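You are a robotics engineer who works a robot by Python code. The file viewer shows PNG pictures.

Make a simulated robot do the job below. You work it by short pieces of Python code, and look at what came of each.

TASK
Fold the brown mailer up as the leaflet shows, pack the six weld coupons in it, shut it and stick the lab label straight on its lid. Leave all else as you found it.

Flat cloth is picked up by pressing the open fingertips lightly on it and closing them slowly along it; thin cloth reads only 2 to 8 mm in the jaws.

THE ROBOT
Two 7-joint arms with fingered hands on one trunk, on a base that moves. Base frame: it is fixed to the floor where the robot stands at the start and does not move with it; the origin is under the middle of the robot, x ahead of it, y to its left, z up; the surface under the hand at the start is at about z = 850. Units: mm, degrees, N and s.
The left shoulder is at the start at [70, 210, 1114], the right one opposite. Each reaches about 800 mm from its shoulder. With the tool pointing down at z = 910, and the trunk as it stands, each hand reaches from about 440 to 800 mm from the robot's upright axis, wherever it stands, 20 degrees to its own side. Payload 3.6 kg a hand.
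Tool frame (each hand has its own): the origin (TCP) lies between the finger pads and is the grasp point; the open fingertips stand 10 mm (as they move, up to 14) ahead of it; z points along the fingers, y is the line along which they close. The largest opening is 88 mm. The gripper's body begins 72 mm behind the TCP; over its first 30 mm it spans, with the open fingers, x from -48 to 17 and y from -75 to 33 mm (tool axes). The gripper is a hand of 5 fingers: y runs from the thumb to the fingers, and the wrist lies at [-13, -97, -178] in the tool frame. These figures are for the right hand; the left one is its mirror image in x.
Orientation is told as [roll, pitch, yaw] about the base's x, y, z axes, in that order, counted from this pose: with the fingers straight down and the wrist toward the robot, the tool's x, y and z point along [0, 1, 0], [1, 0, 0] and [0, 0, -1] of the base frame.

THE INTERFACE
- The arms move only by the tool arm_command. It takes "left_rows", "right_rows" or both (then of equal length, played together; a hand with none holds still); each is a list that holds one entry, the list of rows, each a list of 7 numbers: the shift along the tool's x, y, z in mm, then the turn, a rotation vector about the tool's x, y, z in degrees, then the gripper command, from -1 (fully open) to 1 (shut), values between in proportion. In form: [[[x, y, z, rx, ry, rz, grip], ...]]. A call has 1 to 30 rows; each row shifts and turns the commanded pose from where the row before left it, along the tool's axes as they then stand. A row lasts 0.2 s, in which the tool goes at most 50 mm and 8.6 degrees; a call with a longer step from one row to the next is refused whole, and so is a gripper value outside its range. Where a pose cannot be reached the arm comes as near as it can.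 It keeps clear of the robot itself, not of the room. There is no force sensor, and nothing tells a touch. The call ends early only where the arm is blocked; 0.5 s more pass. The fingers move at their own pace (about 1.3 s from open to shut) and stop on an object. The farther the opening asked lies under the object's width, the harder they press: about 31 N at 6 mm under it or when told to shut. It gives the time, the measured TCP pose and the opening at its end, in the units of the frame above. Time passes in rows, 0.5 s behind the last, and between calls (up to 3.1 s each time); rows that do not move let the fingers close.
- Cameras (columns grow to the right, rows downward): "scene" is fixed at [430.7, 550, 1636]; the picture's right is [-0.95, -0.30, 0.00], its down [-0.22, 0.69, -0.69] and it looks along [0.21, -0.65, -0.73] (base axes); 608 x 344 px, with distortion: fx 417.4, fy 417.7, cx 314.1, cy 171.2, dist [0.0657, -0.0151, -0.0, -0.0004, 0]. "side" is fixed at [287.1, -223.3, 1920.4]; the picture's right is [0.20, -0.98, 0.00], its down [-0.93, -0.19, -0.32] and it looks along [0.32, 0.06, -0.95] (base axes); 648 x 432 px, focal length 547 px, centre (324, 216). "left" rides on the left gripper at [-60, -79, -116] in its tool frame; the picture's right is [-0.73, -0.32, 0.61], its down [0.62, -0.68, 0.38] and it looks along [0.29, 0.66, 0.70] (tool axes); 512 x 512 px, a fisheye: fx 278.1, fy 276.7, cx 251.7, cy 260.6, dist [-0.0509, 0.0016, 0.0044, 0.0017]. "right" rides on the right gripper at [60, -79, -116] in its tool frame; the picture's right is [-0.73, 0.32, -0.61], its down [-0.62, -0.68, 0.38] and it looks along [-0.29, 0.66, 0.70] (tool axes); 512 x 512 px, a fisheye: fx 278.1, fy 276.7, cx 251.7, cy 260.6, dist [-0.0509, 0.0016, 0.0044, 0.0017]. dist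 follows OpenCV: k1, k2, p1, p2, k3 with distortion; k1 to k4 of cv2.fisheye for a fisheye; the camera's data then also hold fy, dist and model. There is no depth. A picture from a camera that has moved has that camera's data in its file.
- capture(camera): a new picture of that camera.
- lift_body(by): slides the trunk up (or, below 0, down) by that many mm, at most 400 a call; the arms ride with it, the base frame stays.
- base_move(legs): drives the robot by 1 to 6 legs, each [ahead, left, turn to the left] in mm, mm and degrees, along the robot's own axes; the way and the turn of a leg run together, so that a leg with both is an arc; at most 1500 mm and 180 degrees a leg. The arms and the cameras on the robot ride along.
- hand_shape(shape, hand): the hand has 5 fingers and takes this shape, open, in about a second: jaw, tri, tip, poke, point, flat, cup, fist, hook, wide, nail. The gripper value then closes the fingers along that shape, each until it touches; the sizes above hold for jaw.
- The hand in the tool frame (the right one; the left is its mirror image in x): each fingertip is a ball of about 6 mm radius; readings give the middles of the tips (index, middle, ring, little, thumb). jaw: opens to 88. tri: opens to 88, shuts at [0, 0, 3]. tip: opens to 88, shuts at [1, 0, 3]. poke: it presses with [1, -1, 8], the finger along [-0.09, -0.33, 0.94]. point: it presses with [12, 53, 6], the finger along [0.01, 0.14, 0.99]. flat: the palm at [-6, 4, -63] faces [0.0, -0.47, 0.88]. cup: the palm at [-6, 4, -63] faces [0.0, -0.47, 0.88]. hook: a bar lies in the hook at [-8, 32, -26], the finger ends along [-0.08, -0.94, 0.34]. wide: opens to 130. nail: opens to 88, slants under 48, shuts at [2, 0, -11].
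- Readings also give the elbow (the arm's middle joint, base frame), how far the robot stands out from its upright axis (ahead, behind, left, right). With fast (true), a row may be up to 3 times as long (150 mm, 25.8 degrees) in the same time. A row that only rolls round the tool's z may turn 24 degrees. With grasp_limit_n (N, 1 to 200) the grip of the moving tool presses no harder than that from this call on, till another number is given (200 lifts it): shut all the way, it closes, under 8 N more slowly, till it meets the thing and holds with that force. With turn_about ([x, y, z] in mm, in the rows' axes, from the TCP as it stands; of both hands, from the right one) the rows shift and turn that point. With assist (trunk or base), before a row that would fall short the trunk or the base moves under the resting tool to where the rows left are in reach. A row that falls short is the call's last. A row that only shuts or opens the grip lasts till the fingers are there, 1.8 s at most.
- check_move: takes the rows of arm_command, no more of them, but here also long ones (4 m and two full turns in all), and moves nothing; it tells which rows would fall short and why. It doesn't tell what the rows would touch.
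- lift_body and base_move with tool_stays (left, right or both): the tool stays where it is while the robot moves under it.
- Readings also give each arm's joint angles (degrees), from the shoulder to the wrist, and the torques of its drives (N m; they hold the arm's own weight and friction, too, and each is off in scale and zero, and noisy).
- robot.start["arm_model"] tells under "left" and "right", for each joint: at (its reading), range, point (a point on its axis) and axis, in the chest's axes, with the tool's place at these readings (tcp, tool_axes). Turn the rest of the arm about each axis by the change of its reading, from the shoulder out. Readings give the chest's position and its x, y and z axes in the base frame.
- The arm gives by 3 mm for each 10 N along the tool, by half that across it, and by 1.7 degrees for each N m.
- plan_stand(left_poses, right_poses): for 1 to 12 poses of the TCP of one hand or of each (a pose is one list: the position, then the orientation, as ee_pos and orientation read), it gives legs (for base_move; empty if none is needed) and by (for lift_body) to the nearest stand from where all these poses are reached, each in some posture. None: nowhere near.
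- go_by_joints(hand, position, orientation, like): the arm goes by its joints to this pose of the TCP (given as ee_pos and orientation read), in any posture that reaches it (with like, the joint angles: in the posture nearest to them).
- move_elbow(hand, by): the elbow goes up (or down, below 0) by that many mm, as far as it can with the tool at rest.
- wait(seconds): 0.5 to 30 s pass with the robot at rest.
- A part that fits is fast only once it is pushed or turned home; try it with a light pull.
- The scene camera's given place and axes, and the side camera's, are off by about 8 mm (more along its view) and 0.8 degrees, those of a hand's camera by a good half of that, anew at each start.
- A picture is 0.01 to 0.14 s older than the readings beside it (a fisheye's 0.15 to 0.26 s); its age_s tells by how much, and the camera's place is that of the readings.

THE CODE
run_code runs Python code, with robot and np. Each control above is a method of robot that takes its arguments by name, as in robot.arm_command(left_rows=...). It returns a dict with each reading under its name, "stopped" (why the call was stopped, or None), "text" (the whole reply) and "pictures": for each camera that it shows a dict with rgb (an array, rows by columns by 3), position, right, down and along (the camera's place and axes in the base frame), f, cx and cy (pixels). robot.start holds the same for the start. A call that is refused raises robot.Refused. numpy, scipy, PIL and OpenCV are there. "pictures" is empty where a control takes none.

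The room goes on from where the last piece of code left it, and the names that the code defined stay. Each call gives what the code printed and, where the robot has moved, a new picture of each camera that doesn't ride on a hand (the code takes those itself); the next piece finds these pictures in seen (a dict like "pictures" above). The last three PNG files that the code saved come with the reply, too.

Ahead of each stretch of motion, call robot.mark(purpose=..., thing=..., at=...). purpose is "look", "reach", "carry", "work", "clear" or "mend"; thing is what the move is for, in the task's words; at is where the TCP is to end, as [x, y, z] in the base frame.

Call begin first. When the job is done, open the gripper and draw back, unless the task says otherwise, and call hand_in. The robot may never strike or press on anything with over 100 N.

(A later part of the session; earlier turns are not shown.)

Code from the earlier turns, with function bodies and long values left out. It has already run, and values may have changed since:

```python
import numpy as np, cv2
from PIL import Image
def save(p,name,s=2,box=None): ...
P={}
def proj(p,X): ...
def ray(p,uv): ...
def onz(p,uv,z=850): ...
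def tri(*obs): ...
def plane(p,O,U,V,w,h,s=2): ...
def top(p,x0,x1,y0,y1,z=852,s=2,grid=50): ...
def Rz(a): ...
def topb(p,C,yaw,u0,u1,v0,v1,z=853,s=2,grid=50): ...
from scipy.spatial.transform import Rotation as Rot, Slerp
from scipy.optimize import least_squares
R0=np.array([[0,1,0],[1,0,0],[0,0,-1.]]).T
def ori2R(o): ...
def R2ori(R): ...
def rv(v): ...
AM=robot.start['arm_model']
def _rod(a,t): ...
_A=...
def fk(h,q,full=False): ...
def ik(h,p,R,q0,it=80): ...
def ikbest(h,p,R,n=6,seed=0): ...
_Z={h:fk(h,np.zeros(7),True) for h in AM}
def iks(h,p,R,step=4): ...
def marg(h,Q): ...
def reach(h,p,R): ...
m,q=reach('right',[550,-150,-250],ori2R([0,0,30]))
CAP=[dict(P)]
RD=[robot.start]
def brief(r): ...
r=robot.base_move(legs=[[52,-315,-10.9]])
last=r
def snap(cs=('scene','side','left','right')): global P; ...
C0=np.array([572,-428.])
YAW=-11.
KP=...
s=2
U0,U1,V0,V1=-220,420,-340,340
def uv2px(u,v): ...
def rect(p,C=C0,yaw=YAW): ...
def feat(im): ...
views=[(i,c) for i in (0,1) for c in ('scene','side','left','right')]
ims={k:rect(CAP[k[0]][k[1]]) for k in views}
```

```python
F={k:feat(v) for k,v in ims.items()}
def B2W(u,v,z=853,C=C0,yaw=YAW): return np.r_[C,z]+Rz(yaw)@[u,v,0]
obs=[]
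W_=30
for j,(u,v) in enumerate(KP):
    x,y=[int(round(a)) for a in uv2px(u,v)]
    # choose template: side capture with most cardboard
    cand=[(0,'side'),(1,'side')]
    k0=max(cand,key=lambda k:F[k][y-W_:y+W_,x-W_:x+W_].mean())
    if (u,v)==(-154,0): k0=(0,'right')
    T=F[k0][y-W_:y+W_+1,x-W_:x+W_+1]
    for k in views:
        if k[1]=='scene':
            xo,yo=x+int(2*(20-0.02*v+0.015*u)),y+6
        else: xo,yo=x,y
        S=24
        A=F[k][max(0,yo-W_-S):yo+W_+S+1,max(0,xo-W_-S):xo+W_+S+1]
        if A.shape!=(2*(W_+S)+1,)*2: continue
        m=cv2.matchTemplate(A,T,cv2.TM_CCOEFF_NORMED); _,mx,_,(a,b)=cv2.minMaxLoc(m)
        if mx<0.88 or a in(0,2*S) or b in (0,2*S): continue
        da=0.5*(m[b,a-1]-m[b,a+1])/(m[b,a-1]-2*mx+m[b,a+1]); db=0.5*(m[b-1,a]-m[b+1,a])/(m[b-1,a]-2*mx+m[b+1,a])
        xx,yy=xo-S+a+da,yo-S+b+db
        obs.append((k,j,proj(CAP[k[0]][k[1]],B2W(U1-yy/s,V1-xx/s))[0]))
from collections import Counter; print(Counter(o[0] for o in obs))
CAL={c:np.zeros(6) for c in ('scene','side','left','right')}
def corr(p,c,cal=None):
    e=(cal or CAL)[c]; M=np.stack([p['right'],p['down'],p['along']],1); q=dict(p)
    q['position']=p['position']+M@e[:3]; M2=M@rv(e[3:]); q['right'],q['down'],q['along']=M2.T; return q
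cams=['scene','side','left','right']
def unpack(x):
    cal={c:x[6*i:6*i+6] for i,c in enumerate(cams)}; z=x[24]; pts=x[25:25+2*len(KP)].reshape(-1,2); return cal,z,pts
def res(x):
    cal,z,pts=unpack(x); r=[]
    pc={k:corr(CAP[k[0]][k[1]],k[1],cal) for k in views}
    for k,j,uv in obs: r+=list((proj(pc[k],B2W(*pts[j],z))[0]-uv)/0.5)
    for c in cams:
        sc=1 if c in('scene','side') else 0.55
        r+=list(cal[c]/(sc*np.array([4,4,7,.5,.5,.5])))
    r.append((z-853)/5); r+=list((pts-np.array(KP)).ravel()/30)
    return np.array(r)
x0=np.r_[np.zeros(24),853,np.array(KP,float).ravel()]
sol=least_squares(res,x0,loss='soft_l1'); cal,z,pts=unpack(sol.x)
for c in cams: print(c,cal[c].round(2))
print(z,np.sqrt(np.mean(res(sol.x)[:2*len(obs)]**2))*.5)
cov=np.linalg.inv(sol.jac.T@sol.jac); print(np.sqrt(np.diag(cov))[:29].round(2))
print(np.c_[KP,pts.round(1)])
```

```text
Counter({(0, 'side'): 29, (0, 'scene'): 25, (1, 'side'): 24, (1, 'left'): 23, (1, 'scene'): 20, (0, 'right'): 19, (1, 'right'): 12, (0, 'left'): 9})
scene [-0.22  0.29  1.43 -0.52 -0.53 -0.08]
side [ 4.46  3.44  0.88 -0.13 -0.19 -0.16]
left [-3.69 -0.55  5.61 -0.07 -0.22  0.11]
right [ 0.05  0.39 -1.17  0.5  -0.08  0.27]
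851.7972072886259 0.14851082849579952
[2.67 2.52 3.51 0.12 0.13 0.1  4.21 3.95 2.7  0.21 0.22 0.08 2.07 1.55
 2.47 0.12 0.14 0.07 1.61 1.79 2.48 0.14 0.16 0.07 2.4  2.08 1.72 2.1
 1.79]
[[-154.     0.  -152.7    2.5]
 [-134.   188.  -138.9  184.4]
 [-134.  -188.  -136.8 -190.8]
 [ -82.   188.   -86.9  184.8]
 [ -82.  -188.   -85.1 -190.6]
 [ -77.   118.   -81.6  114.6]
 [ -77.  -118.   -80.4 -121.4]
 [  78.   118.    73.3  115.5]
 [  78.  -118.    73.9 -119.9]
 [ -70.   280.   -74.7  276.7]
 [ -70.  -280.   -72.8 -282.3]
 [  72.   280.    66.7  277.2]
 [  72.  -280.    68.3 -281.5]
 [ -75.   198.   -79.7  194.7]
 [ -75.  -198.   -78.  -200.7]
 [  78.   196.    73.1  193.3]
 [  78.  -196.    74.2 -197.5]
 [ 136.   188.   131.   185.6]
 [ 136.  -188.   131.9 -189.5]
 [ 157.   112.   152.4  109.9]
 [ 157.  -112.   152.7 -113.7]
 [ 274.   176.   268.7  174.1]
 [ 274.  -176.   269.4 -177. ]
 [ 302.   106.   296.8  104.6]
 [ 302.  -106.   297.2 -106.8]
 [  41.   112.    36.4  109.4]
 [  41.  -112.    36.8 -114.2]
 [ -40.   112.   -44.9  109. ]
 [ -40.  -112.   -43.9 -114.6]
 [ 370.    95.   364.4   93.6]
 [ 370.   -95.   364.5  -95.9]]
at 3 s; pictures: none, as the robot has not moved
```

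```python
CAL={c:cal[c].copy() for c in cams}
def cp(c,i=-1):
    if i==-1: return corr(P[c],c)
    return corr(CAP[i][c],c)
ZT=849.5
a=topb(cp('left',1),C0,YAW,-180,400,-300,300,z=851.8,s=3,grid=0).astype(float)
b=topb(cp('right',0),C0,YAW,-180,400,-300,300,z=851.8,s=3,grid=0).astype(float)
c=topb(cp('side',1),C0,YAW,-180,400,-300,300,z=851.8,s=3,grid=0).astype(float)
d=topb(cp('right',1),C0,YAW,-180,400,-300,300,z=851.8,s=3,grid=0).astype(float)
from scipy.signal import find_peaks
def prof(im,axis,pos,w=10):
    g=im[...,0]
    if axis=='u': col=int((300-pos)*3); pr=g[:,col-w*3:col+w*3].mean(1); co=400-np.arange(len(pr))/3
    else: row=int((400-pos)*3); pr=g[row-w*3:row+w*3].mean(0); co=300-np.arange(len(pr))/3
    pr=cv2.GaussianBlur(pr[None],(0,0),1.5)[0]
    pk,_=find_peaks(-pr,prominence=5,width=(2,25)); gr=np.abs(np.gradient(pr)); ed,_=find_peaks(gr,height=3.5,distance=9)
    return 'min',[round(co[i],1) for i in pk if pr[i]>100],'edges',[round(co[i],1) for i in ed]
for nm,im in (('L1',a),('R0',b),('S1',c),('R1',d)):
    print(nm,'u@v=-70',prof(im,'u',-70)); print(nm,'u@v=70',prof(im,'u',70))
    for uu in (-115,0,110,240,335): print(nm,'v@u',uu,prof(im,'v',uu))
```

```text
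L1 u@v=-70 ('min', [np.float64(307.7), np.float64(157.0), np.float64(79.0), np.float64(-74.3)], 'edges', [np.float64(-152.0)])
L1 u@v=70 ('min', [np.float64(309.0), np.float64(158.0), np.float64(80.3), np.float64(-73.3)], 'edges', [np.float64(-151.7)])
L1 v@u -115 ('min', [np.float64(180.7), np.float64(119.3), np.float64(102.0), np.float64(33.0), np.float64(-74.0)], 'edges', [np.float64(192.7)])
L1 v@u 0 ('min', [np.float64(201.0), np.float64(83.7), np.float64(-16.0), np.float64(-114.0), np.float64(-191.3)], 'edges', [np.float64(264.0), np.float64(-274.7)])
L1 v@u 110 ('min', [np.float64(119.7)], 'edges', [np.float64(285.7), np.float64(192.0), np.float64(-183.3)])
L1 v@u 240 ('min', [np.float64(110.0), np.float64(-103.3)], 'edges', [np.float64(227.7), np.float64(180.0), np.float64(-172.7)])
L1 v@u 335 ('min', [], 'edges', [np.float64(265.0), np.float64(240.7), np.float64(106.3), np.float64(-100.0)])
R0 u@v=-70 ('min', [np.float64(-74.0)], 'edges', [np.float64(-52.0), np.float64(-152.0)])
R0 u@v=70 ('min', [np.float64(309.0), np.float64(157.7), np.float64(80.0), np.float64(-73.3)], 'edges', [np.float64(-151.7)])
R0 v@u -115 ('min', [np.float64(141.7), np.float64(119.3), np.float64(102.0), np.float64(25.0)], 'edges', [np.float64(192.3), np.float64(-183.3)])
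R0 v@u 0 ('min', [np.float64(201.0), np.float64(123.3), np.float64(-114.0)], 'edges', [np.float64(284.3), np.float64(-26.3), np.float64(-30.0), np.float64(-101.3), np.float64(-275.7)])
R0 v@u 110 ('min', [np.float64(120.0)], 'edges', [np.float64(192.0), np.float64(-46.0), np.float64(-178.3)])
R0 v@u 240 ('min', [np.float64(277.0), np.float64(263.7), np.float64(111.3)], 'edges', [np.float64(267.0), np.float64(245.3), np.float64(181.0), np.float64(58.3), np.float64(50.7), np.float64(-16.0), np.float64(-22.3), np.float64(-58.7), np.float64(-67.0)])
R0 v@u 335 ('min', [], 'edges', [np.float64(285.0), np.float64(241.0), np.float64(107.3), np.float64(38.7), np.float64(-50.3), np.float64(-58.7)])
S1 u@v=-70 ('min', [np.float64(307.7), np.float64(157.3), np.float64(79.7), np.float64(-74.0)], 'edges', [np.float64(380.0), np.float64(-151.7)])
S1 u@v=70 ('min', [np.float64(307.7), np.float64(157.7), np.float64(80.3), np.float64(-73.0)], 'edges', [np.float64(380.7), np.float64(-94.7), np.float64(-116.3), np.float64(-151.0)])
S1 v@u -115 ('min', [np.float64(-110.7), np.float64(-148.7), np.float64(-171.3)], 'edges', [np.float64(289.0), np.float64(90.3), np.float64(13.3), np.float64(-183.0)])
S1 v@u 0 ('min', [np.float64(208.0), np.float64(-15.7), np.float64(-114.0), np.float64(-191.7), np.float64(-233.0)], 'edges', [np.float64(284.3), np.float64(191.0), np.float64(102.3), np.float64(-275.3)])
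S1 v@u 110 ('min', [np.float64(119.7)], 'edges', [np.float64(192.0), np.float64(-183.7)])
S1 v@u 240 ('min', [np.float64(265.0), np.float64(252.7), np.float64(110.3), np.float64(85.3), np.float64(62.3), np.float64(46.7), np.float64(8.7), np.float64(-83.7), np.float64(-103.3)], 'edges', [np.float64(255.7), np.float64(245.0), np.float64(180.0), np.float64(-172.7)])
S1 v@u 335 ('min', [np.float64(35.3)], 'edges', [np.float64(262.0), np.float64(240.0), np.float64(106.0), np.float64(-100.0)])
R1 u@v=-70 ('min', [np.float64(308.0), np.float64(157.7), np.float64(79.7)], 'edges', [np.float64(-72.0), np.float64(-83.0)])
R1 u@v=70 ('min', [np.float64(308.7), np.float64(158.3), np.float64(80.7)], 'edges', [np.float64(17.0), np.float64(11.0)])
R1 v@u -115 ('min', [np.float64(-149.0), np.float64(-171.7)], 'edges', [np.float64(-183.0)])
R1 v@u 0 ('min', [np.float64(-100.0), np.float64(-114.3), np.float64(-191.7)], 'edges', [np.float64(-275.0)])
R1 v@u 110 ('min', [np.float64(119.7), np.float64(-110.3)], 'edges', [np.float64(192.0), np.float64(-183.3)])
R1 v@u 240 ('min', [np.float64(111.0), np.float64(-103.0)], 'edges', [np.float64(245.0), np.float64(180.7), np.float64(-172.0)])
R1 v@u 335 ('min', [], 'edges', [np.float64(241.0), np.float64(106.7), np.float64(-98.3)])
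at 3 s; pictures: none, as the robot has not moved
```

```python
WO=B2W(3.2,4.6,849.0); WY=-11.33; WR=Rz(WY)
def w2b(p): return WO+WR@np.asarray(p,float)
def b2w(p): return WR.T@(np.asarray(p,float)-WO)
def Rw(yaw=0,tilt=0,lean=0):
    # table-frame tool orientation: yaw about z; tilt>0: tool z swings toward tool +y (fingers rise); lean>0: tool z swings toward tool +x
    return Rz(yaw)@R0@rv([-tilt,0,0])@rv([0,lean,0])
def meas(h,r=None):
    r=r or last; return b2w(r[h+'_ee_pos']),WR.T@ori2R(r[h+'_orientation'])
def chest(r=None):
    r=r or last; return np.array(r['chest position']),np.array(r['chest axes']).T
def reachw(h,p,R,dz=0,du=0):
    c,A=chest(); c=c+[0,0,dz]+WR@[du,0,0]; return reach(h,A.T@(w2b(p)-c),A.T@WR@R)
print(WO,b2w(chest()[0]),meas('left')[0],meas('right')[0])
for dz in (0,80,160):
    print(dz)
    for v in (-40,-90):
      for tilt in (0,10,20):
        print(' ',v,tilt,[(y,reachw('right',[-140,v,10],Rw(y,tilt),dz)[0]) for y in (0,15,30,45)])
    print(' L',[(y,reachw('left',[10,50,10],Rw(y),dz)[0]) for y in (-30,-60,-75,-90)])
    print(' Rside',[(y,reachw('right',[0,-270,10],Rw(y),dz)[0]) for y in (30,60,75,90)])
    print(' Rback',[(y,reachw('right',[150,-150,10],Rw(y),dz)[0]) for y in (-30,0,30,60,75,90)])
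```

```text
[ 576.01892837 -424.09510374  849.        ] [-563.90750446   -8.14872275  265.4       ] [-100.84583312  126.03923699  215.        ] [ -71.68213054 -325.42953098  226.2       ]
0
  -40 0 [(0, 14), (15, 15), (30, 15), (45, 17)]
  -40 10 [(0, 9), (15, 10), (30, 10), (45, 13)]
  -40 20 [(0, 3), (15, 5), (30, 7), (45, 10)]
  -90 0 [(0, 11), (15, 10), (30, 12), (45, 15)]
  -90 10 [(0, 7), (15, 6), (30, 7), (45, 11)]
  -90 20 [(0, 4), (15, 3), (30, 4), (45, 9)]
 L [(-30, 37), (-60, 41), (-75, 37), (-90, 29)]
 Rside [(30, 41), (60, 35), (75, 27), (90, 17)]
 Rback [(-30, 22), (0, 35), (30, 40), (60, -99), (75, -99), (90, -99)]
80
  -40 0 [(0, 13), (15, 17), (30, 21), (45, 24)]
  -40 10 [(0, 8), (15, 10), (30, 18), (45, 21)]
  -40 20 [(0, 15), (15, 16), (30, 17), (45, 20)]
  -90 0 [(0, 12), (15, 17), (30, 18), (45, 21)]
  -90 10 [(0, 8), (15, 13), (30, 15), (45, 19)]
  -90 20 [(0, 14), (15, 13), (30, 14), (45, 18)]
 L [(-30, 40), (-60, 45), (-75, 41), (-90, 33)]
 Rside [(30, 48), (60, 41), (75, 32), (90, 21)]
 Rback [(-30, 27), (0, 39), (30, 31), (60, -99), (75, -99), (90, -99)]
160
  -40 0 [(0, 12), (15, 18), (30, 29), (45, 34)]
  -40 10 [(0, 17), (15, 21), (30, 27), (45, 32)]
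  -40 20 [(0, 25), (15, 29), (30, 30), (45, 32)]
  -90 0 [(0, 13), (15, 21), (30, 29), (45, 32)]
  -90 10 [(0, 19), (15, 22), (30, 27), (45, 30)]
  -90 20 [(0, 27), (15, 26), (30, 27), (45, 31)]
 L [(-30, 45), (-60, 48), (-75, 43), (-90, 33)]
 Rside [(30, 53), (60, 44), (75, 33), (90, 20)]
 Rback [(-30, -99), (0, 9), (30, -99), (60, -99), (75, -99), (90, -99)]
at 3 s; pictures: none, as the robot has not moved
```

```python
CMD={}; GR={'left':-1.,'right':-1.}
def sync(h=None):
    for k in ([h] if h else ['left','right']): CMD[k]=meas(k)
def g_of(o,mx=88): return float(np.clip(1-2*o/mx,-1,1))
def ang(Ra,Rb): return np.degrees(np.linalg.norm(Rot.from_matrix(Ra.T@Rb).as_rotvec()))
def seg(h,wps,start=None):
    """wps: list of dict(p,R,g,v(mm/row),w(deg/row),n) -> absolute poses per row"""
    p,R,g=start if start else (CMD[h][0],CMD[h][1],GR[h]); out=[]
    for w in wps:
        p1=np.asarray(w.get('p',p),float); R1=w.get('R',R); g1=w.get('g',g)
        n=w.get('n') or max(1,int(np.ceil(max(np.linalg.norm(p1-p)/w.get('v',40),ang(R,R1)/w.get('w',8))-1e-6)))
        dr=Rot.from_matrix(R.T@R1).as_rotvec()
        for i in range(1,n+1):
            t=i/n; out.append((p+(p1-p)*t,R@Rot.from_rotvec(dr*t).as_matrix(),g+(g1-g)*t))
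        p,R,g=p1,R1,g1
    return out
def torows(h,tr,start=None):
    p,R=start or CMD[h]; rows=[]
    for p1,R1,g in tr:
        rows.append([float(a) for a in np.r_[R.T@(p1-p),np.degrees(Rot.from_matrix(R.T@R1).as_rotvec()),np.clip(g,-1,1)]]); p,R=p1,R1
    return rows
def padto(L,Rr):
    n=max(len(L),len(Rr)); return L+[L[-1]]*(n-len(L)),Rr+[Rr[-1]]*(n-len(Rr))
def status(hs=('left','right')):
    for h in hs:
        p,R=meas(h); e=p-CMD[h][0]; er=np.degrees(Rot.from_matrix(R@CMD[h][1].T).as_rotvec())
        print(h,'p',p.round(1),'err',e.round(1),'rot err',er.round(1),'open',last[h+'_opening'],'q',np.round(last[h+'_joint angles']).astype(int).tolist())
def check(L=None,Rr=None):
    if L and Rr: L,Rr=padto(L,Rr)
    kw={}
    for h,tr in (('left',L),('right',Rr)):
        if tr:
            k=int(np.ceil(len(tr)/30)); t2=tr[k-1::k]
            if (len(tr)%k): t2=t2+[tr[-1]]
            kw[h+'_rows']=[torows(h,t2[:30])]
    print(robot.check_move(**kw)['text'])
def run(L=None,Rr=None,quiet=False,**kw):
    global last
    if L and Rr: L,Rr=padto(L,Rr)
    n=len(L or Rr); k=int(np.ceil(n/30)); m=int(np.ceil(n/k))
    for i in range(0,n,m):
        a={}
        for h,tr in (('left',L),('right',Rr)):
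            if tr: a[h+'_rows']=[torows(h,tr[i:i+m])]
        last=robot.arm_command(**a,**kw)
        for h,tr in (('left',L),('right',Rr)):
            if tr: e=tr[i:i+m][-1]; CMD[h]=(e[0],e[1]); GR[h]=e[2]
        if last['stopped']:
            print('STOPPED',last['stopped']); print(last['text'][:600]); break
    if not quiet: status()
    return last
def mark(purpose,thing,p): robot.mark(purpose=purpose,thing=thing,at=[float(a) for a in w2b(p).round(0)])
def tipsw(h,r=None):
    r=r or last; p,R=meas(h,r); return p+np.array(r[h+'_fingertips'])@R.T
mark('reach','brown mailer',[-135,-50,60])
last=robot.lift_body(by=80,tool_stays='both'); brief(last)
last=robot.hand_shape(shape='nail',hand='right'); print(last['right_fingertips'],last['right_opening'])
sync()
L=seg('left',[dict(p=[15,60,60],R=Rw(-70))])
Rr=seg('right',[dict(p=[-150,-70,60],R=Rw(10),g=g_of(36))])
check(L,Rr)
```

```text
t 4.3 stopped None
  left [503.6, -280.2, 1061.6] [0.0, 0.1, -11.1] open 87.6 q [114, 49, -106, 130, 66, -76, 85]
  right [442.2, -728.4, 1075.2] [0.1, 0.1, -11.2] open 87.5 q [-18, 122, 14, 120, 84, -42, 52]
[[0.0, 47.9, 2.1], [-7.7, -2.1, -38.5], [-21.3, -6.2, -45.7], [-31.2, -7.9, -47.4], [-0.1, -50.0, 2.0]] 86.1
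right hand would fall short: row 8 (row 8: joint 1, 2 at its end (1 is at the shoulder); short by 41.0 mm and 1.0 degrees; another posture of the arm reaches the last pose; with assist the robot looks for a place from which the rows are in reach)
left fingertips at the last pose, as now bent (base frame): [[604.0, -417.0, 909.0], [618.0, -416.0, 908.0], [631.0, -414.0, 911.0], [644.0, -410.0, 927.0], [594.0, -318.0, 910.0]]
right fingertips at the last pose, as now bent (base frame): [[462.0, -464.0, 907.0], [411.0, -470.0, 947.0], [408.0, -484.0, 954.0], [405.0, -494.0, 956.0], [364.0, -462.0, 908.0]]
at 5 s; pictures: scene, side
```

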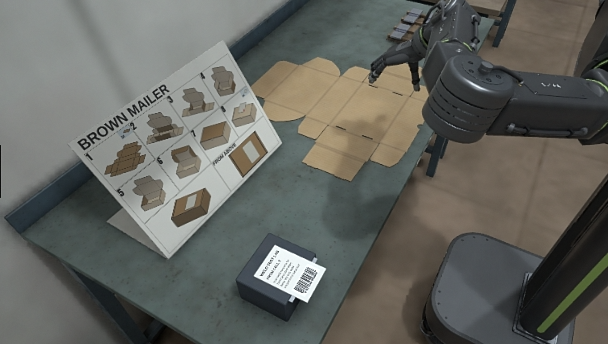

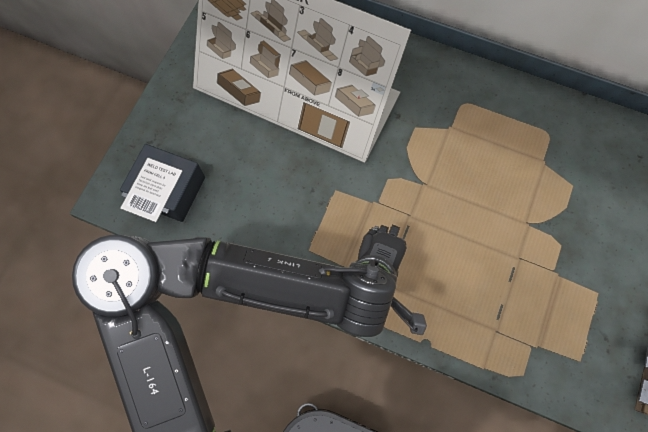

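```python
def sols(h,p,R):
    c,A=chest(); return iks(h,A.T@(w2b(p)-c),A.T@WR@R)
def armpts(h,q):
    c,A=chest(); pp,RR,pts,ax=fk(h,q,True); return np.array([b2w(c+A@x) for x in list(pts)+[pp]])
Q=sols('right',[-150,-70,100],Rw(15)); m=marg('right',Q)
for q,mm in zip(Q,m):
    if mm>5: print(q.round(0),int(mm),armpts('right',q)[3].round(0))
```

```text
[ 122.   24. -138.  135.   42.  -53.  116.] 9 [-238. -321.  479.]
[ 122.   24. -138.  135. -138.   53.  -64.] 9 [-238. -321.  479.]
[ 118.   27. -134.  135.   43.  -56.  111.] 9 [-236. -338.  460.]
[ 118.   27. -134.  135. -137.   56.  -69.] 9 [-236. -338.  460.]
[ 115.   30. -130.  135.   43.  -60.  107.] 9 [-235. -351.  441.]
[ 115.   30. -130.  135. -137.   60.  -73.] 9 [-235. -351.  441.]
[ 111.   33. -126.  135.   43.  -63.  103.] 9 [-235. -362.  423.]
[ 111.   33. -126.  135. -137.   63.  -77.] 9 [-235. -362.  423.]
[ 107.   35. -122.  135.   43.  -65.  100.] 9 [-236. -371.  405.]
[ 107.   35. -122.  135. -137.   65.  -80.] 9 [-236. -371.  405.]
[ 103.   37. -118.  135.   43.  -68.   97.] 9 [-237. -379.  388.]
[ 103.   37. -118.  135. -137.   68.  -83.] 9 [-237. -379.  388.]
[  99.   38. -114.  135.   43.  -71.   94.] 9 [-238. -385.  372.]
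[  99.   38. -114.  135. -137.   71.  -86.] 9 [-238. -385.  372.]
[  95.   39. -110.  135.   43.  -73.   92.] 8 [-240. -390.  356.]
[  95.   39. -110.  135. -137.   73.  -88.] 8 [-240. -390.  356.]
[  91.   40. -106.  135.   42.  -75.   89.] 5 [-242. -394.  341.]
[  91.   40. -106.  135. -138.   75.  -91.] 5 [-242. -394.  341.]
at 5 s; pictures: none, as the robot has not moved
```

```python
mark('reach','brown mailer',[15,55,12])
RL=Rw(-70,-1.3)
L=seg('left',[dict(p=[10,58,70],R=RL),dict(p=[15,55,30],v=22),dict(p=[15,55,16],v=8)])
run(L); print(last['left_joint torques'],tipsw('left').round(1))
def goj(h,p,R,like=None):
    global last
    kw=dict(like=[float(a) for a in like]) if like is not None else {}
    last=robot.go_by_joints(hand=h,position=[float(a) for a in w2b(p)],orientation=[float(a) for a in R2ori(WR@R)],**kw)
    CMD[h]=(np.array(p,float),R); print(last['stopped']); status()
mark('reach','brown mailer',[-150,-70,100])
goj('right',[-150,-70,100],Rw(15),[111,33,-126,135,43,-63,103])
snap(); save(P['left'],'l.png',2); save(P['right'],'r.png',2)
```

```text
left p [15.7 55.7 19.8] err [0.7 0.7 3.8] rot err [-0.1  0.1  0.1] open 87.6 q [81, 29, -103, 74, 108, -40, -36]
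right p [ -72.1 -324.7  227.6] err [ 0.1 -0.3 -0.1] rot err [0. 0. 0.] open 86.1 q [-18, 122, 13, 120, 83, -42, 53]
[15.37, 0.77, 5.31, 0.77, 0.2, 0.38, 0.07] [[ 28.6   7.5  16.2]
 [ 40.7  12.   15.5]
 [ 53.4  17.2  18.6]
 [ 67.   22.9  35.2]
 [ -0.7 102.4  20.4]]
None
left p [13.2 55.8 19.1] err [-1.8  0.8  3.1] rot err [-0.1  0.1  0. ] open 87.6 q [82, 29, -104, 74, 109, -39, -36]
right p [-149.5  -70.3   99.4] err [ 0.5 -0.3 -0.6] rot err [ 0.  -0.1 -0.1] open 86.1 q [106, 35, -122, 135, 42, -66, 101]
at 13 s; pictures: scene, side, l.png, r.png
```

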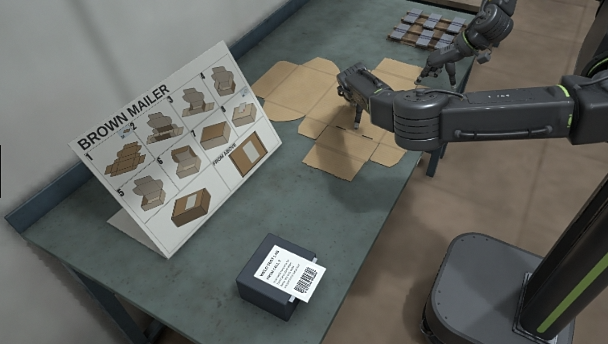

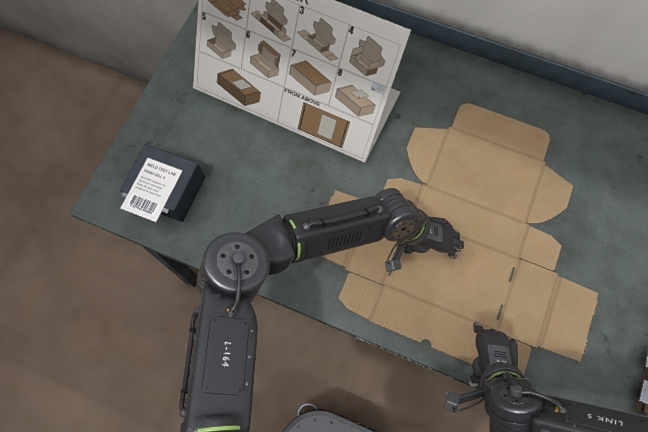

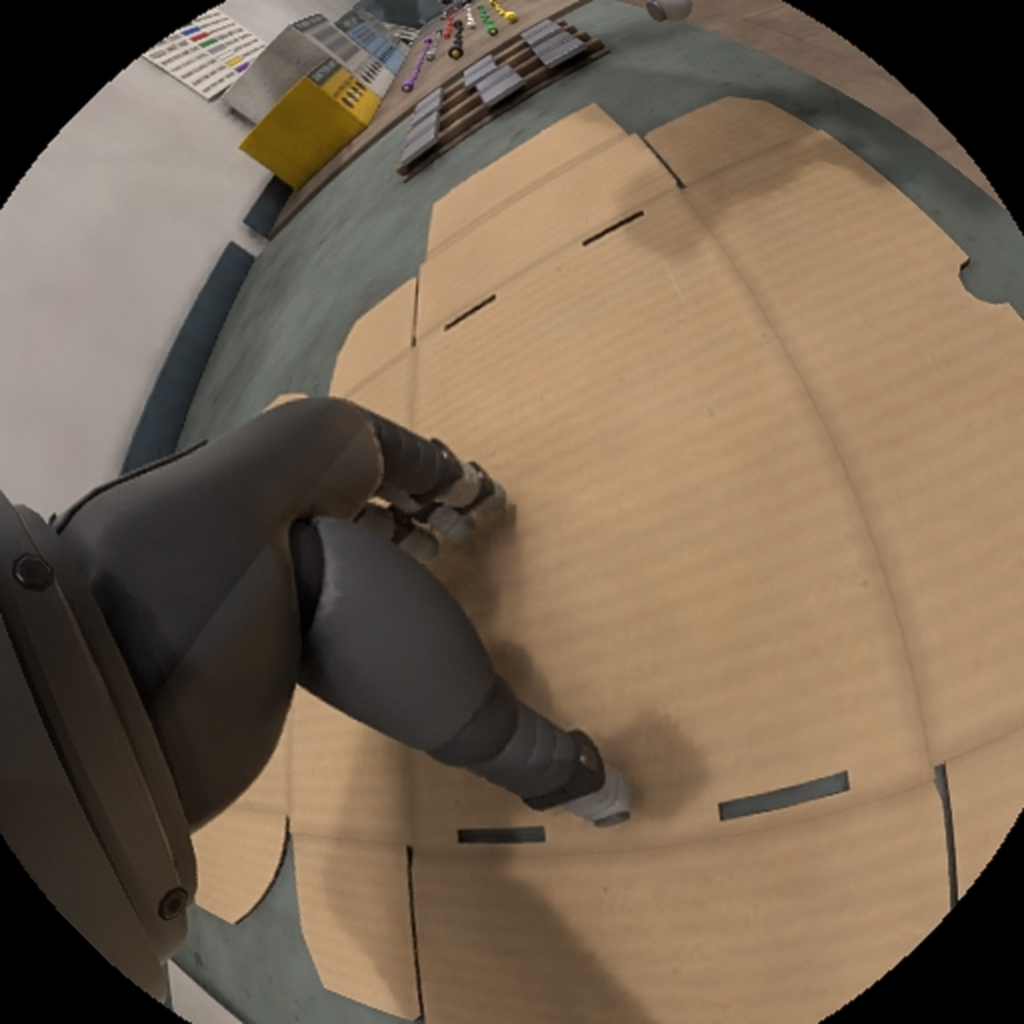

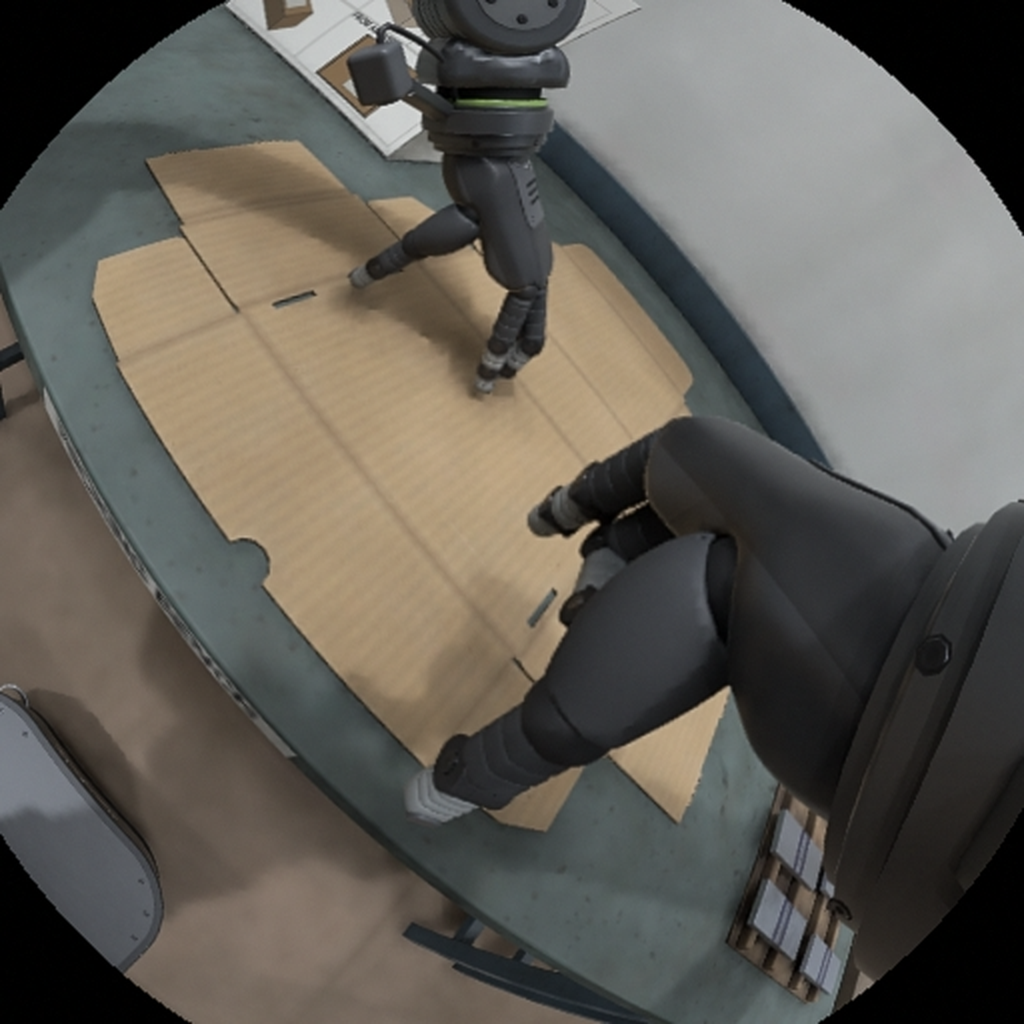

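```python
def rectw(p,z=3,u0=-220,u1=420,v0=-340,v1=340,s=2,grid=0): return topb(p,WO[:2],WY,u0,u1,v0,v1,z=WO[2]+z,s=s,grid=grid)
KP=[(-152,0),(-135,188),(-135,-188),(-82,188),(-82,-188),(-77,118),(-77,-118),(78,118),(78,-118),(-70,280),(-70,-280),(72,280),(72,-280),(-75,198),(-75,-198),(78,196),(78,-196),(136,188),(136,-188),(157,112),(157,-112),(274,176),(274,-176),(302,106),(302,-106),(41,112),(41,-112),(-40,112),(-40,-112),(370,95),(370,-95)]
def collect(views):
    F={k:feat(rectw(cp(k[1],k[0]))) for k in views}; obs=[]
    for j,(u,v) in enumerate(KP):
        x,y=[int(round(a)) for a in uv2px(u,v)]
        k0=max([(0,'side'),(1,'side')],key=lambda k:F[k][y-W_:y+W_,x-W_:x+W_].mean())
        T=F[k0][y-W_:y+W_+1,x-W_:x+W_+1]
        for k in views:
            S=14; A=F[k][y-W_-S:y+W_+S+1,x-W_-S:x+W_+S+1]
            m=cv2.matchTemplate(A,T,cv2.TM_CCOEFF_NORMED); _,mx,_,(a,b)=cv2.minMaxLoc(m)
            if mx<0.88 or a in(0,2*S) or b in (0,2*S): continue
            da=0.5*(m[b,a-1]-m[b,a+1])/(m[b,a-1]-2*mx+m[b,a+1]); db=0.5*(m[b-1,a]-m[b+1,a])/(m[b-1,a]-2*mx+m[b+1,a])
            xx,yy=x-S+a+da,y-S+b+db
            obs.append((k,j,proj(cp(k[1],k[0]),w2b([U1-yy/s,V1-xx/s,3]))[0]))
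    return obs
views=[(0,'scene'),(0,'side'),(1,'side'),(0,'left'),(0,'right'),(1,'left'),(1,'right'),(2,'left'),(2,'right')]
obs=collect(views); print(Counter(o[0] for o in obs))
extra=[]
def res(x):
    cal,z,pts=unpack(x); r=[]; jit=x[25+2*len(KP):].reshape(-1,6)
    pc={}
    for i,k in enumerate(views):
        c2=dict(cal); c2[k[1]]=cal[k[1]]+(jit[i] if k[1] in('left','right') else 0); pc[k]=corr(CAP[k[0]][k[1]],k[1],c2)
    for k,j,uv in obs: r+=list((proj(pc[k],w2b([*pts[j],z]))[0]-uv)/0.5)
    for k,X,uv in extra: r+=list((proj(pc[k],X)[0]-uv)/1.0)
    for c in cams:
        sc=1 if c in('scene','side') else 0.55
        r+=list(cal[c]/(sc*np.array([4,4,7,.5,.5,.5])))
    r+=list((jit/np.array([.4,.4,.4,.06,.06,.06])).ravel())
    r.append((z-3)/5); r+=list((pts-np.array(KP)).ravel()/30)
    return np.array(r)
def solve():
    global cal,z,pts,sol
    x0=np.r_[np.concatenate([CAL[c] for c in cams]),3,np.array(KP,float).ravel(),np.zeros(6*len(views))]
    sol=least_squares(res,x0,loss='soft_l1'); cal,z,pts=unpack(sol.x)
    for c in cams: print(c,cal[c].round(2))
    print('z',z,'rms',np.sqrt(np.mean(res(sol.x)[:2*len(obs)]**2))*.5,'shift',(pts-np.array(KP)).mean(0))
    cov=np.linalg.inv(sol.jac.T@sol.jac); print(np.sqrt(np.diag(cov))[24:27].round(2))
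solve()
def zoom(p,c,r=40,s=8,pts=None):
    x,y=int(c[0]),int(c[1]); im=np.array(Image.fromarray(p['rgb']).crop((x-r,y-r,x+r,y+r)).resize((2*r*s,2*r*s),Image.LANCZOS))
    if pts is not None:
        for X in pts:
            q=proj(p,X)[0]; rad=6/np.linalg.norm(X-p['position'])*p['f']*s
            cv2.circle(im,(int((q[0]-x+r+.5)*s),int((q[1]-y+r+.5)*s)),int(rad),(0,255,0),1)
    return im
T=[w2b(x) for x in list(tipsw('left'))+list(tipsw('right'))]
pr,pl=corr(P['right'],'right',cal),corr(P['left'],'left',cal)
im=np.vstack([np.hstack([zoom(pr,(222,395),pts=T,s=6),zoom(pr,(275,255),pts=T,s=6),zoom(pr,(245,185),pts=T,s=6),zoom(pr,(185,135),pts=T,s=6)]),
 np.hstack([zoom(pl,(300,395),pts=T,s=6),zoom(pl,(235,250),pts=T,s=6),zoom(corr(P['side'],'side',cal),(440,240),pts=T,s=6),zoom(corr(P['scene'],'scene',cal),(440,70),pts=T,s=6)])])
Image.fromarray(im).save('a.png')
```

```text
Counter({(0, 'side'): 29, (0, 'scene'): 26, (1, 'side'): 25, (1, 'left'): 24, (0, 'right'): 23, (1, 'right'): 21, (2, 'right'): 15, (2, 'left'): 14, (0, 'left'): 11})
scene [-0.19  0.11  3.79 -0.49 -0.45 -0.08]
side [ 4.89  3.85  1.59 -0.18 -0.17 -0.17]
left [-3.13  0.12  5.53 -0.03 -0.02  0.05]
right [ 0.46  1.12 -1.9   0.43 -0.09  0.27]
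z 3.3381369005186188 rms 0.1309518633151119 shift [-1.16836663 -0.96640067]
[2.12 0.71 0.7 ]
at 13 s; pictures: a.png
```

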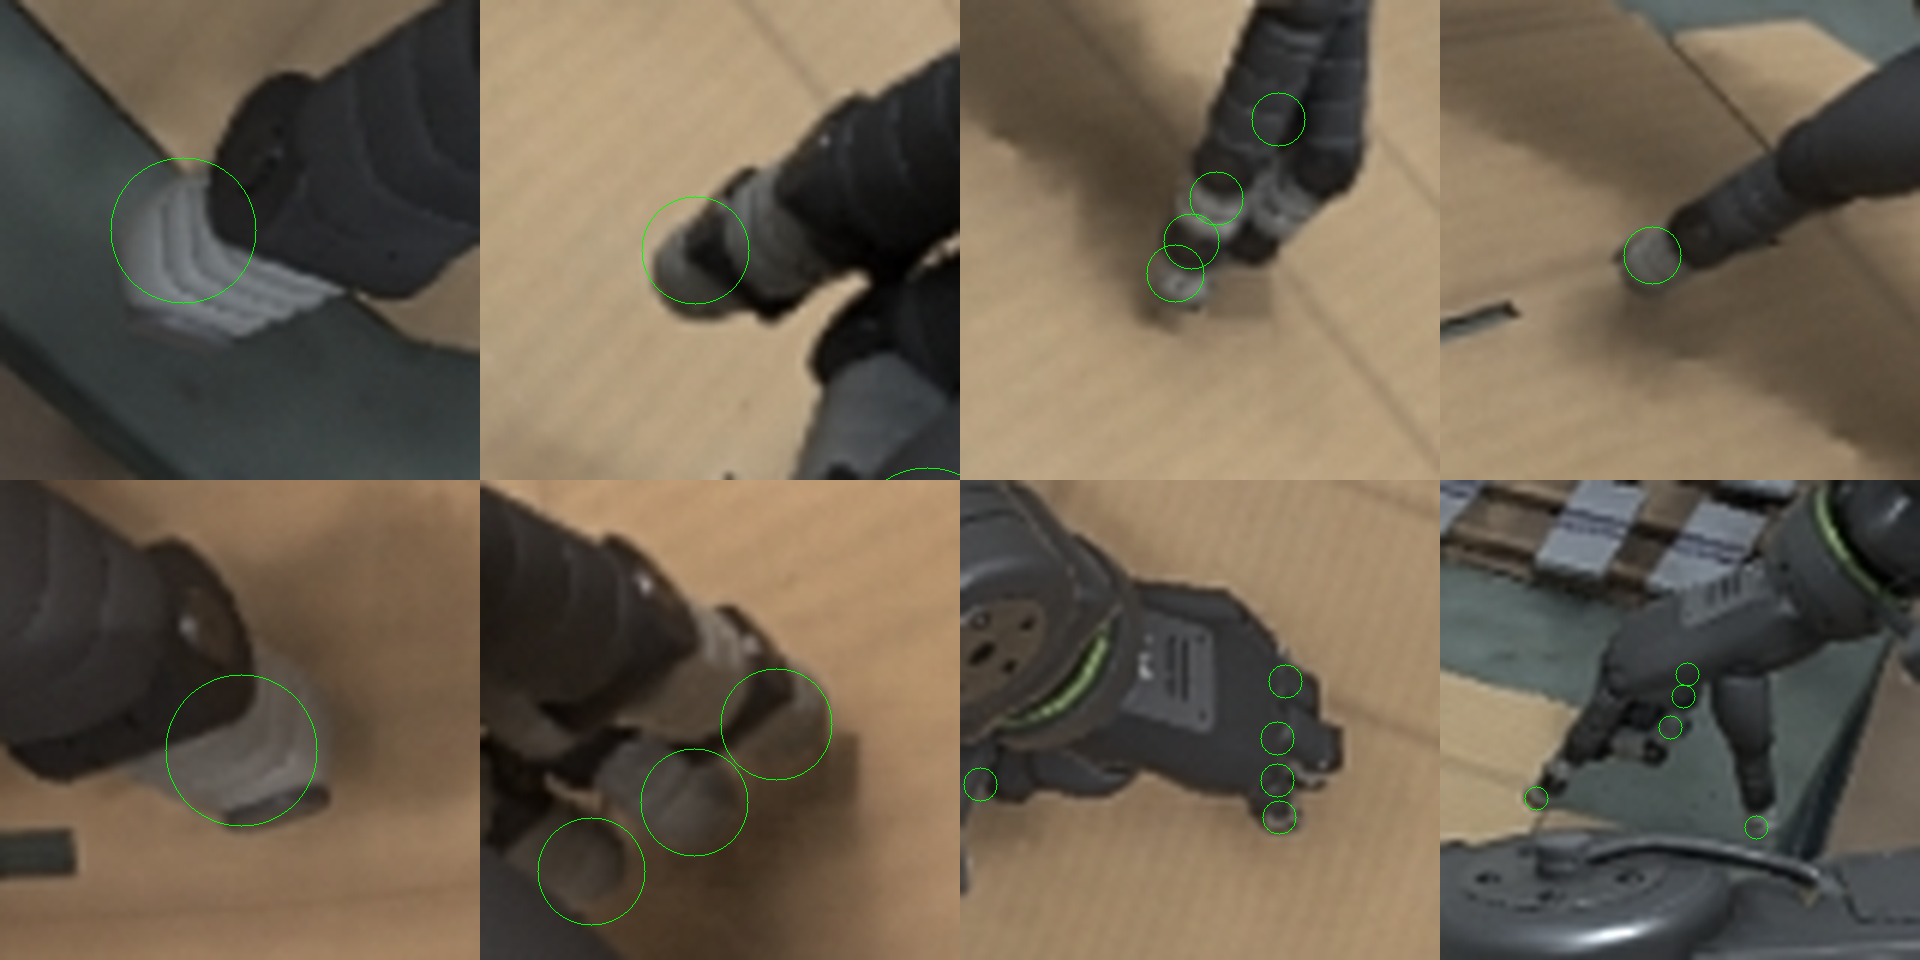

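```python
def unz(c,xy,s=6,r=40): return np.array([c[0]-r+xy[0]/s-.5,c[1]-r+xy[1]/s-.5])
extra=[((2,'right'),T[9],unz((222,395),(197,266))),((2,'right'),T[5],unz((275,255),(697-480,273))),
((2,'right'),T[0],unz((245,185),(1183-960,283))),((2,'right'),T[4],unz((185,135),(1650-1440,262))),
((2,'left'),T[4],unz((300,395),(246,748-480))),((2,'left'),T[0],unz((235,250),(781-480,737-480))),((2,'left'),T[1],unz((235,250),(690-480,810-480)))]
solve()
CAL={c:cal[c].copy() for c in cams}
mark('reach','brown mailer',[15,55,10])
sync('left'); p0=CMD['left'][0].copy()
for zz in (14,11.5):
    run(seg('left',[dict(p=[p0[0],p0[1],zz],v=3)]),quiet=True); status(['left']); print(last['left_joint torques'],last['left_fingertips'])
```

```text
scene [-0.1  -0.41  4.63 -0.47 -0.44 -0.06]
side [ 4.42  4.11  2.2  -0.15 -0.15 -0.15]
left [-3.64 -0.17  4.62 -0.02 -0.04  0.08]
right [ 0.19  0.06 -2.65  0.39 -0.04  0.28]
z 4.7458281317029805 rms 0.1340023872732198 shift [-1.60037775 -0.47982963]
[0.82 0.58 0.46]
left p [14.4 55.9 14.4] err [1.2 0.1 0.4] rot err [-0.1 -0.  -0. ] open 87.5 q [81, 29, -104, 74, 109, -39, -36]
[13.38, -0.1, 4.47, 0.69, 0.08, 0.26, 0.0] [[-4.4, 49.7, 2.6], [8.5, 49.7, 3.2], [22.2, 49.1, 0.1], [36.9, 48.1, -16.5], [0.7, -49.5, 0.4]]
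left p [13.6 56.1 14.1] err [0.5 0.3 2.6] rot err [-0.3 -0.3  0.1] open 87.3 q [81, 29, -104, 74, 109, -38, -37]
[11.79, -0.3, 3.89, 0.54, 0.06, -0.02, 0.01] [[-4.4, 49.7, 2.6], [9.3, 49.4, 2.3], [22.2, 49.1, 0.1], [36.9, 48.1, -16.5], [0.7, -49.5, 0.4]]
at 15 s; pictures: scene, side
```

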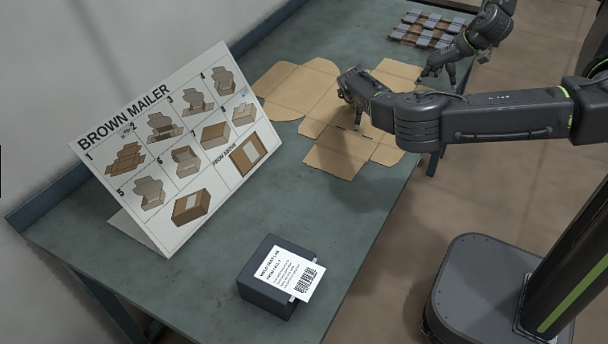

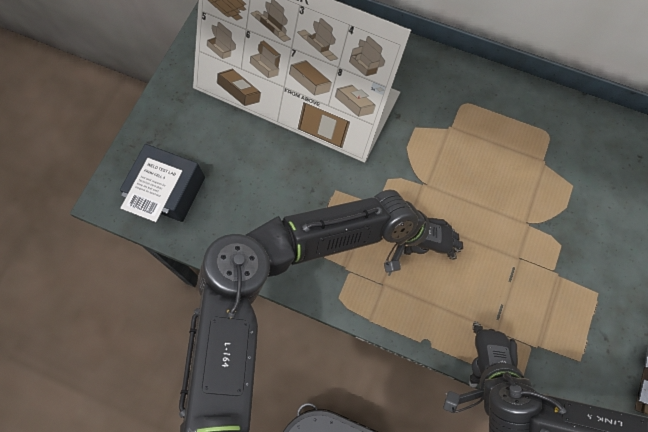

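```python
d=np.array([-1.6,-0.5,1.4]); WO=w2b(d)
for h in CMD: CMD[h]=(CMD[h][0]-d,CMD[h][1])
print(WO)
sync('right')
mark('reach','front wall of the mailer',[-146,-65,22])
run(None,seg('right',[dict(p=[-146,-65,45],R=Rw(12),g=g_of(40),n=4),dict(p=[-146,-65,22],n=3)]))
print(last['right_fingertips'],tipsw('right').round(1))
snap()
T=[w2b(x) for x in tipsw('right')]
pr,pl=cp('right'),cp('left')
im=np.hstack([zoom(pr,proj(pr,(T[0]+T[4])/2)[0],r=80,s=6,pts=T),zoom(pl,proj(pl,(T[0]+T[4])/2)[0],r=40,s=12,pts=T)])
Image.fromarray(im).save('a.png'); save(P['left'],'l.png',2)
```

```text
[ 574.3518795 -424.2710244  850.4      ]
left p [15.5 56.9 12.7] err [0.7 0.6 2.6] rot err [-0.4 -0.4  0.1] open 87.3 q [81, 29, -104, 74, 109, -39, -36]
right p [-146.8  -64.3   22.6] err [-0.8  0.7  0.6] rot err [-0.1  0.1  0.1] open 41.2 q [96, 30, -126, 129, 31, -67, 108]
[[1.7, 25.8, -10.7], [-6.8, -3.5, -39.7], [-20.7, -6.2, -46.4], [-30.9, -7.5, -50.2], [0.7, -27.0, -11.5]] [[-121.9  -57.2   33.3]
 [-148.7  -71.6   62.3]
 [-148.4  -85.8   69. ]
 [-147.5  -96.    72.9]
 [-173.3  -69.3   34.1]]
at 17 s; pictures: scene, side, a.png, l.png
```

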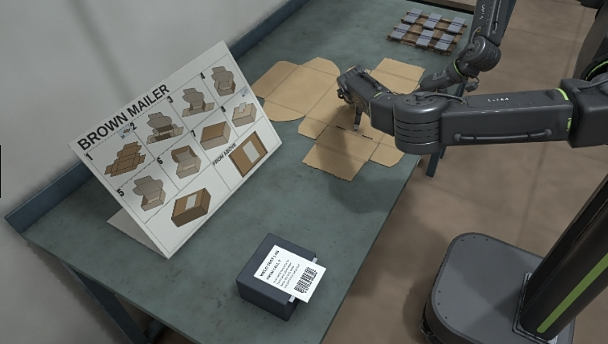

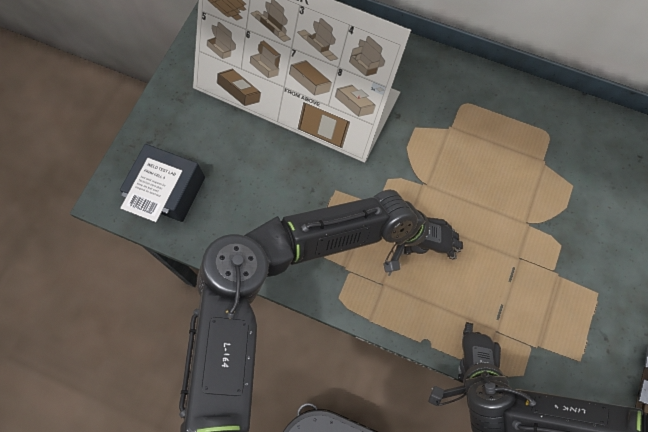

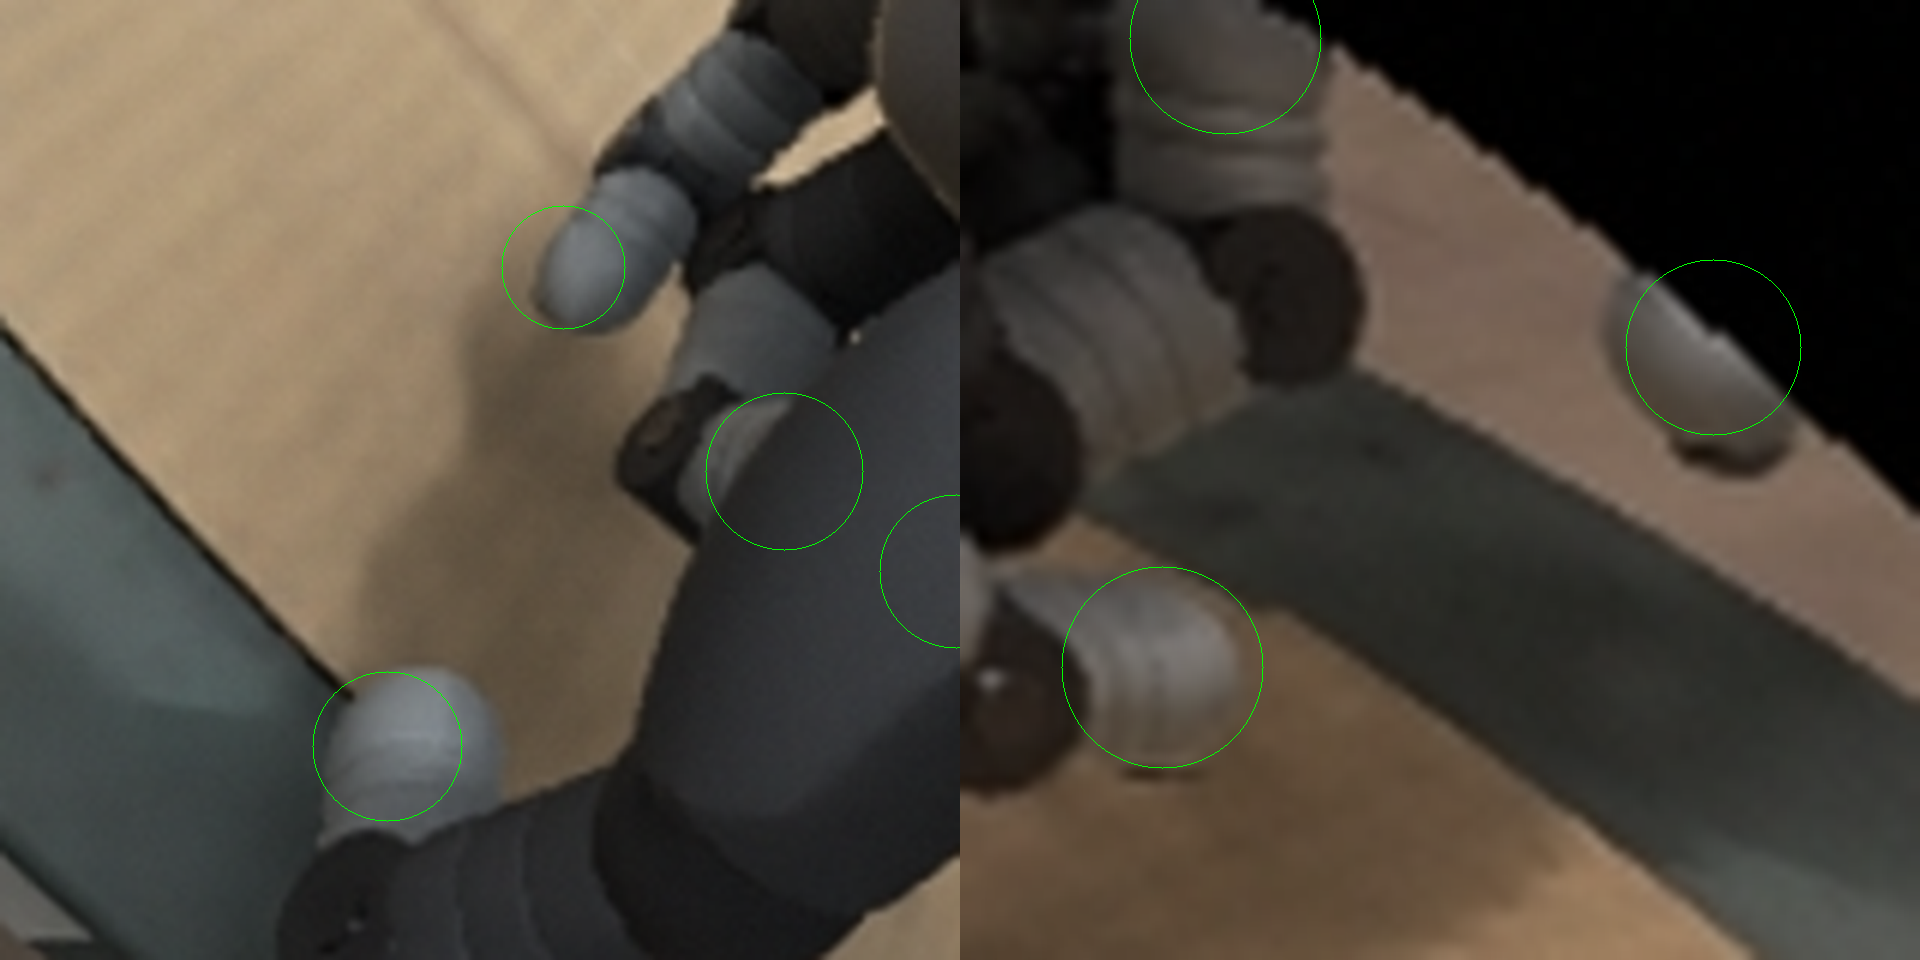

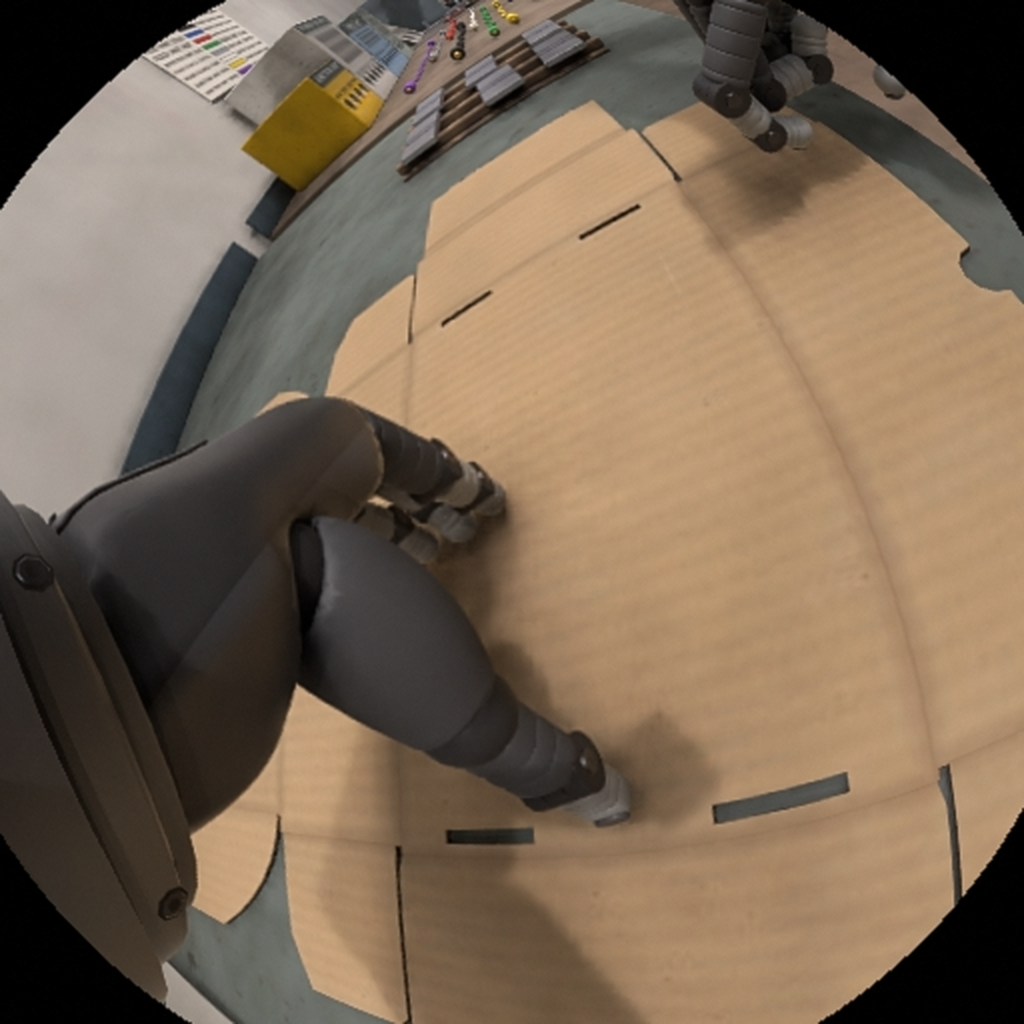

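```python
def at(pt,X,R): return np.asarray(X,float)-R@np.asarray(pt,float)
THN=np.array([0.7,-27,-11.5])
Rn=Rw(6,6)
mark('work','front wall of the mailer',at(THN,[-154,-65,6],Rn))
run(None,seg('right',[dict(p=at(THN,[-170,-66,12],Rn),R=Rn,n=2),dict(p=at(THN,[-168,-65,5.5],Rn),n=2)]),quiet=True); status(['right']); print(tipsw('right')[[0,4]].round(1))
run(None,seg('right',[dict(p=at(THN,[-155,-65,5.5],Rn),v=3.5)])); print(tipsw('right')[[0,4]].round(1),last['right_fingertips'])
snap(); save(P['left'],'l.png',2); save(P['right'],'r.png',2)
```

```text
right p [-139.7  -61.5   -3.2] err [ 0.3  1.3 -0.1] rot err [ 0.  -0.   0.1] open 41.0 q [88, 27, -127, 126, 21, -76, 117]
[[-115.5  -57.2   10.1]
 [-167.7  -63.8    5.4]]
left p [15.4 56.7 12.4] err [0.6 0.4 2.3] rot err [-0.4 -0.5  0.1] open 87.9 q [81, 29, -104, 74, 109, -39, -36]
right p [-128.5  -62.7   -3. ] err [-1.5  0.1  0.1] rot err [0.1 0.1 0. ] open 40.8 q [90, 27, -127, 124, 22, -74, 116]
[[-104.3  -58.5   10.3]
 [-156.2  -63.3    5. ]] [[1.7, 25.8, -10.7], [-6.8, -3.5, -39.7], [-20.7, -6.2, -46.4], [-30.9, -7.5, -50.2], [2.3, -26.6, -10.8]]
at 20 s; pictures: scene, side, l.png, r.png
```

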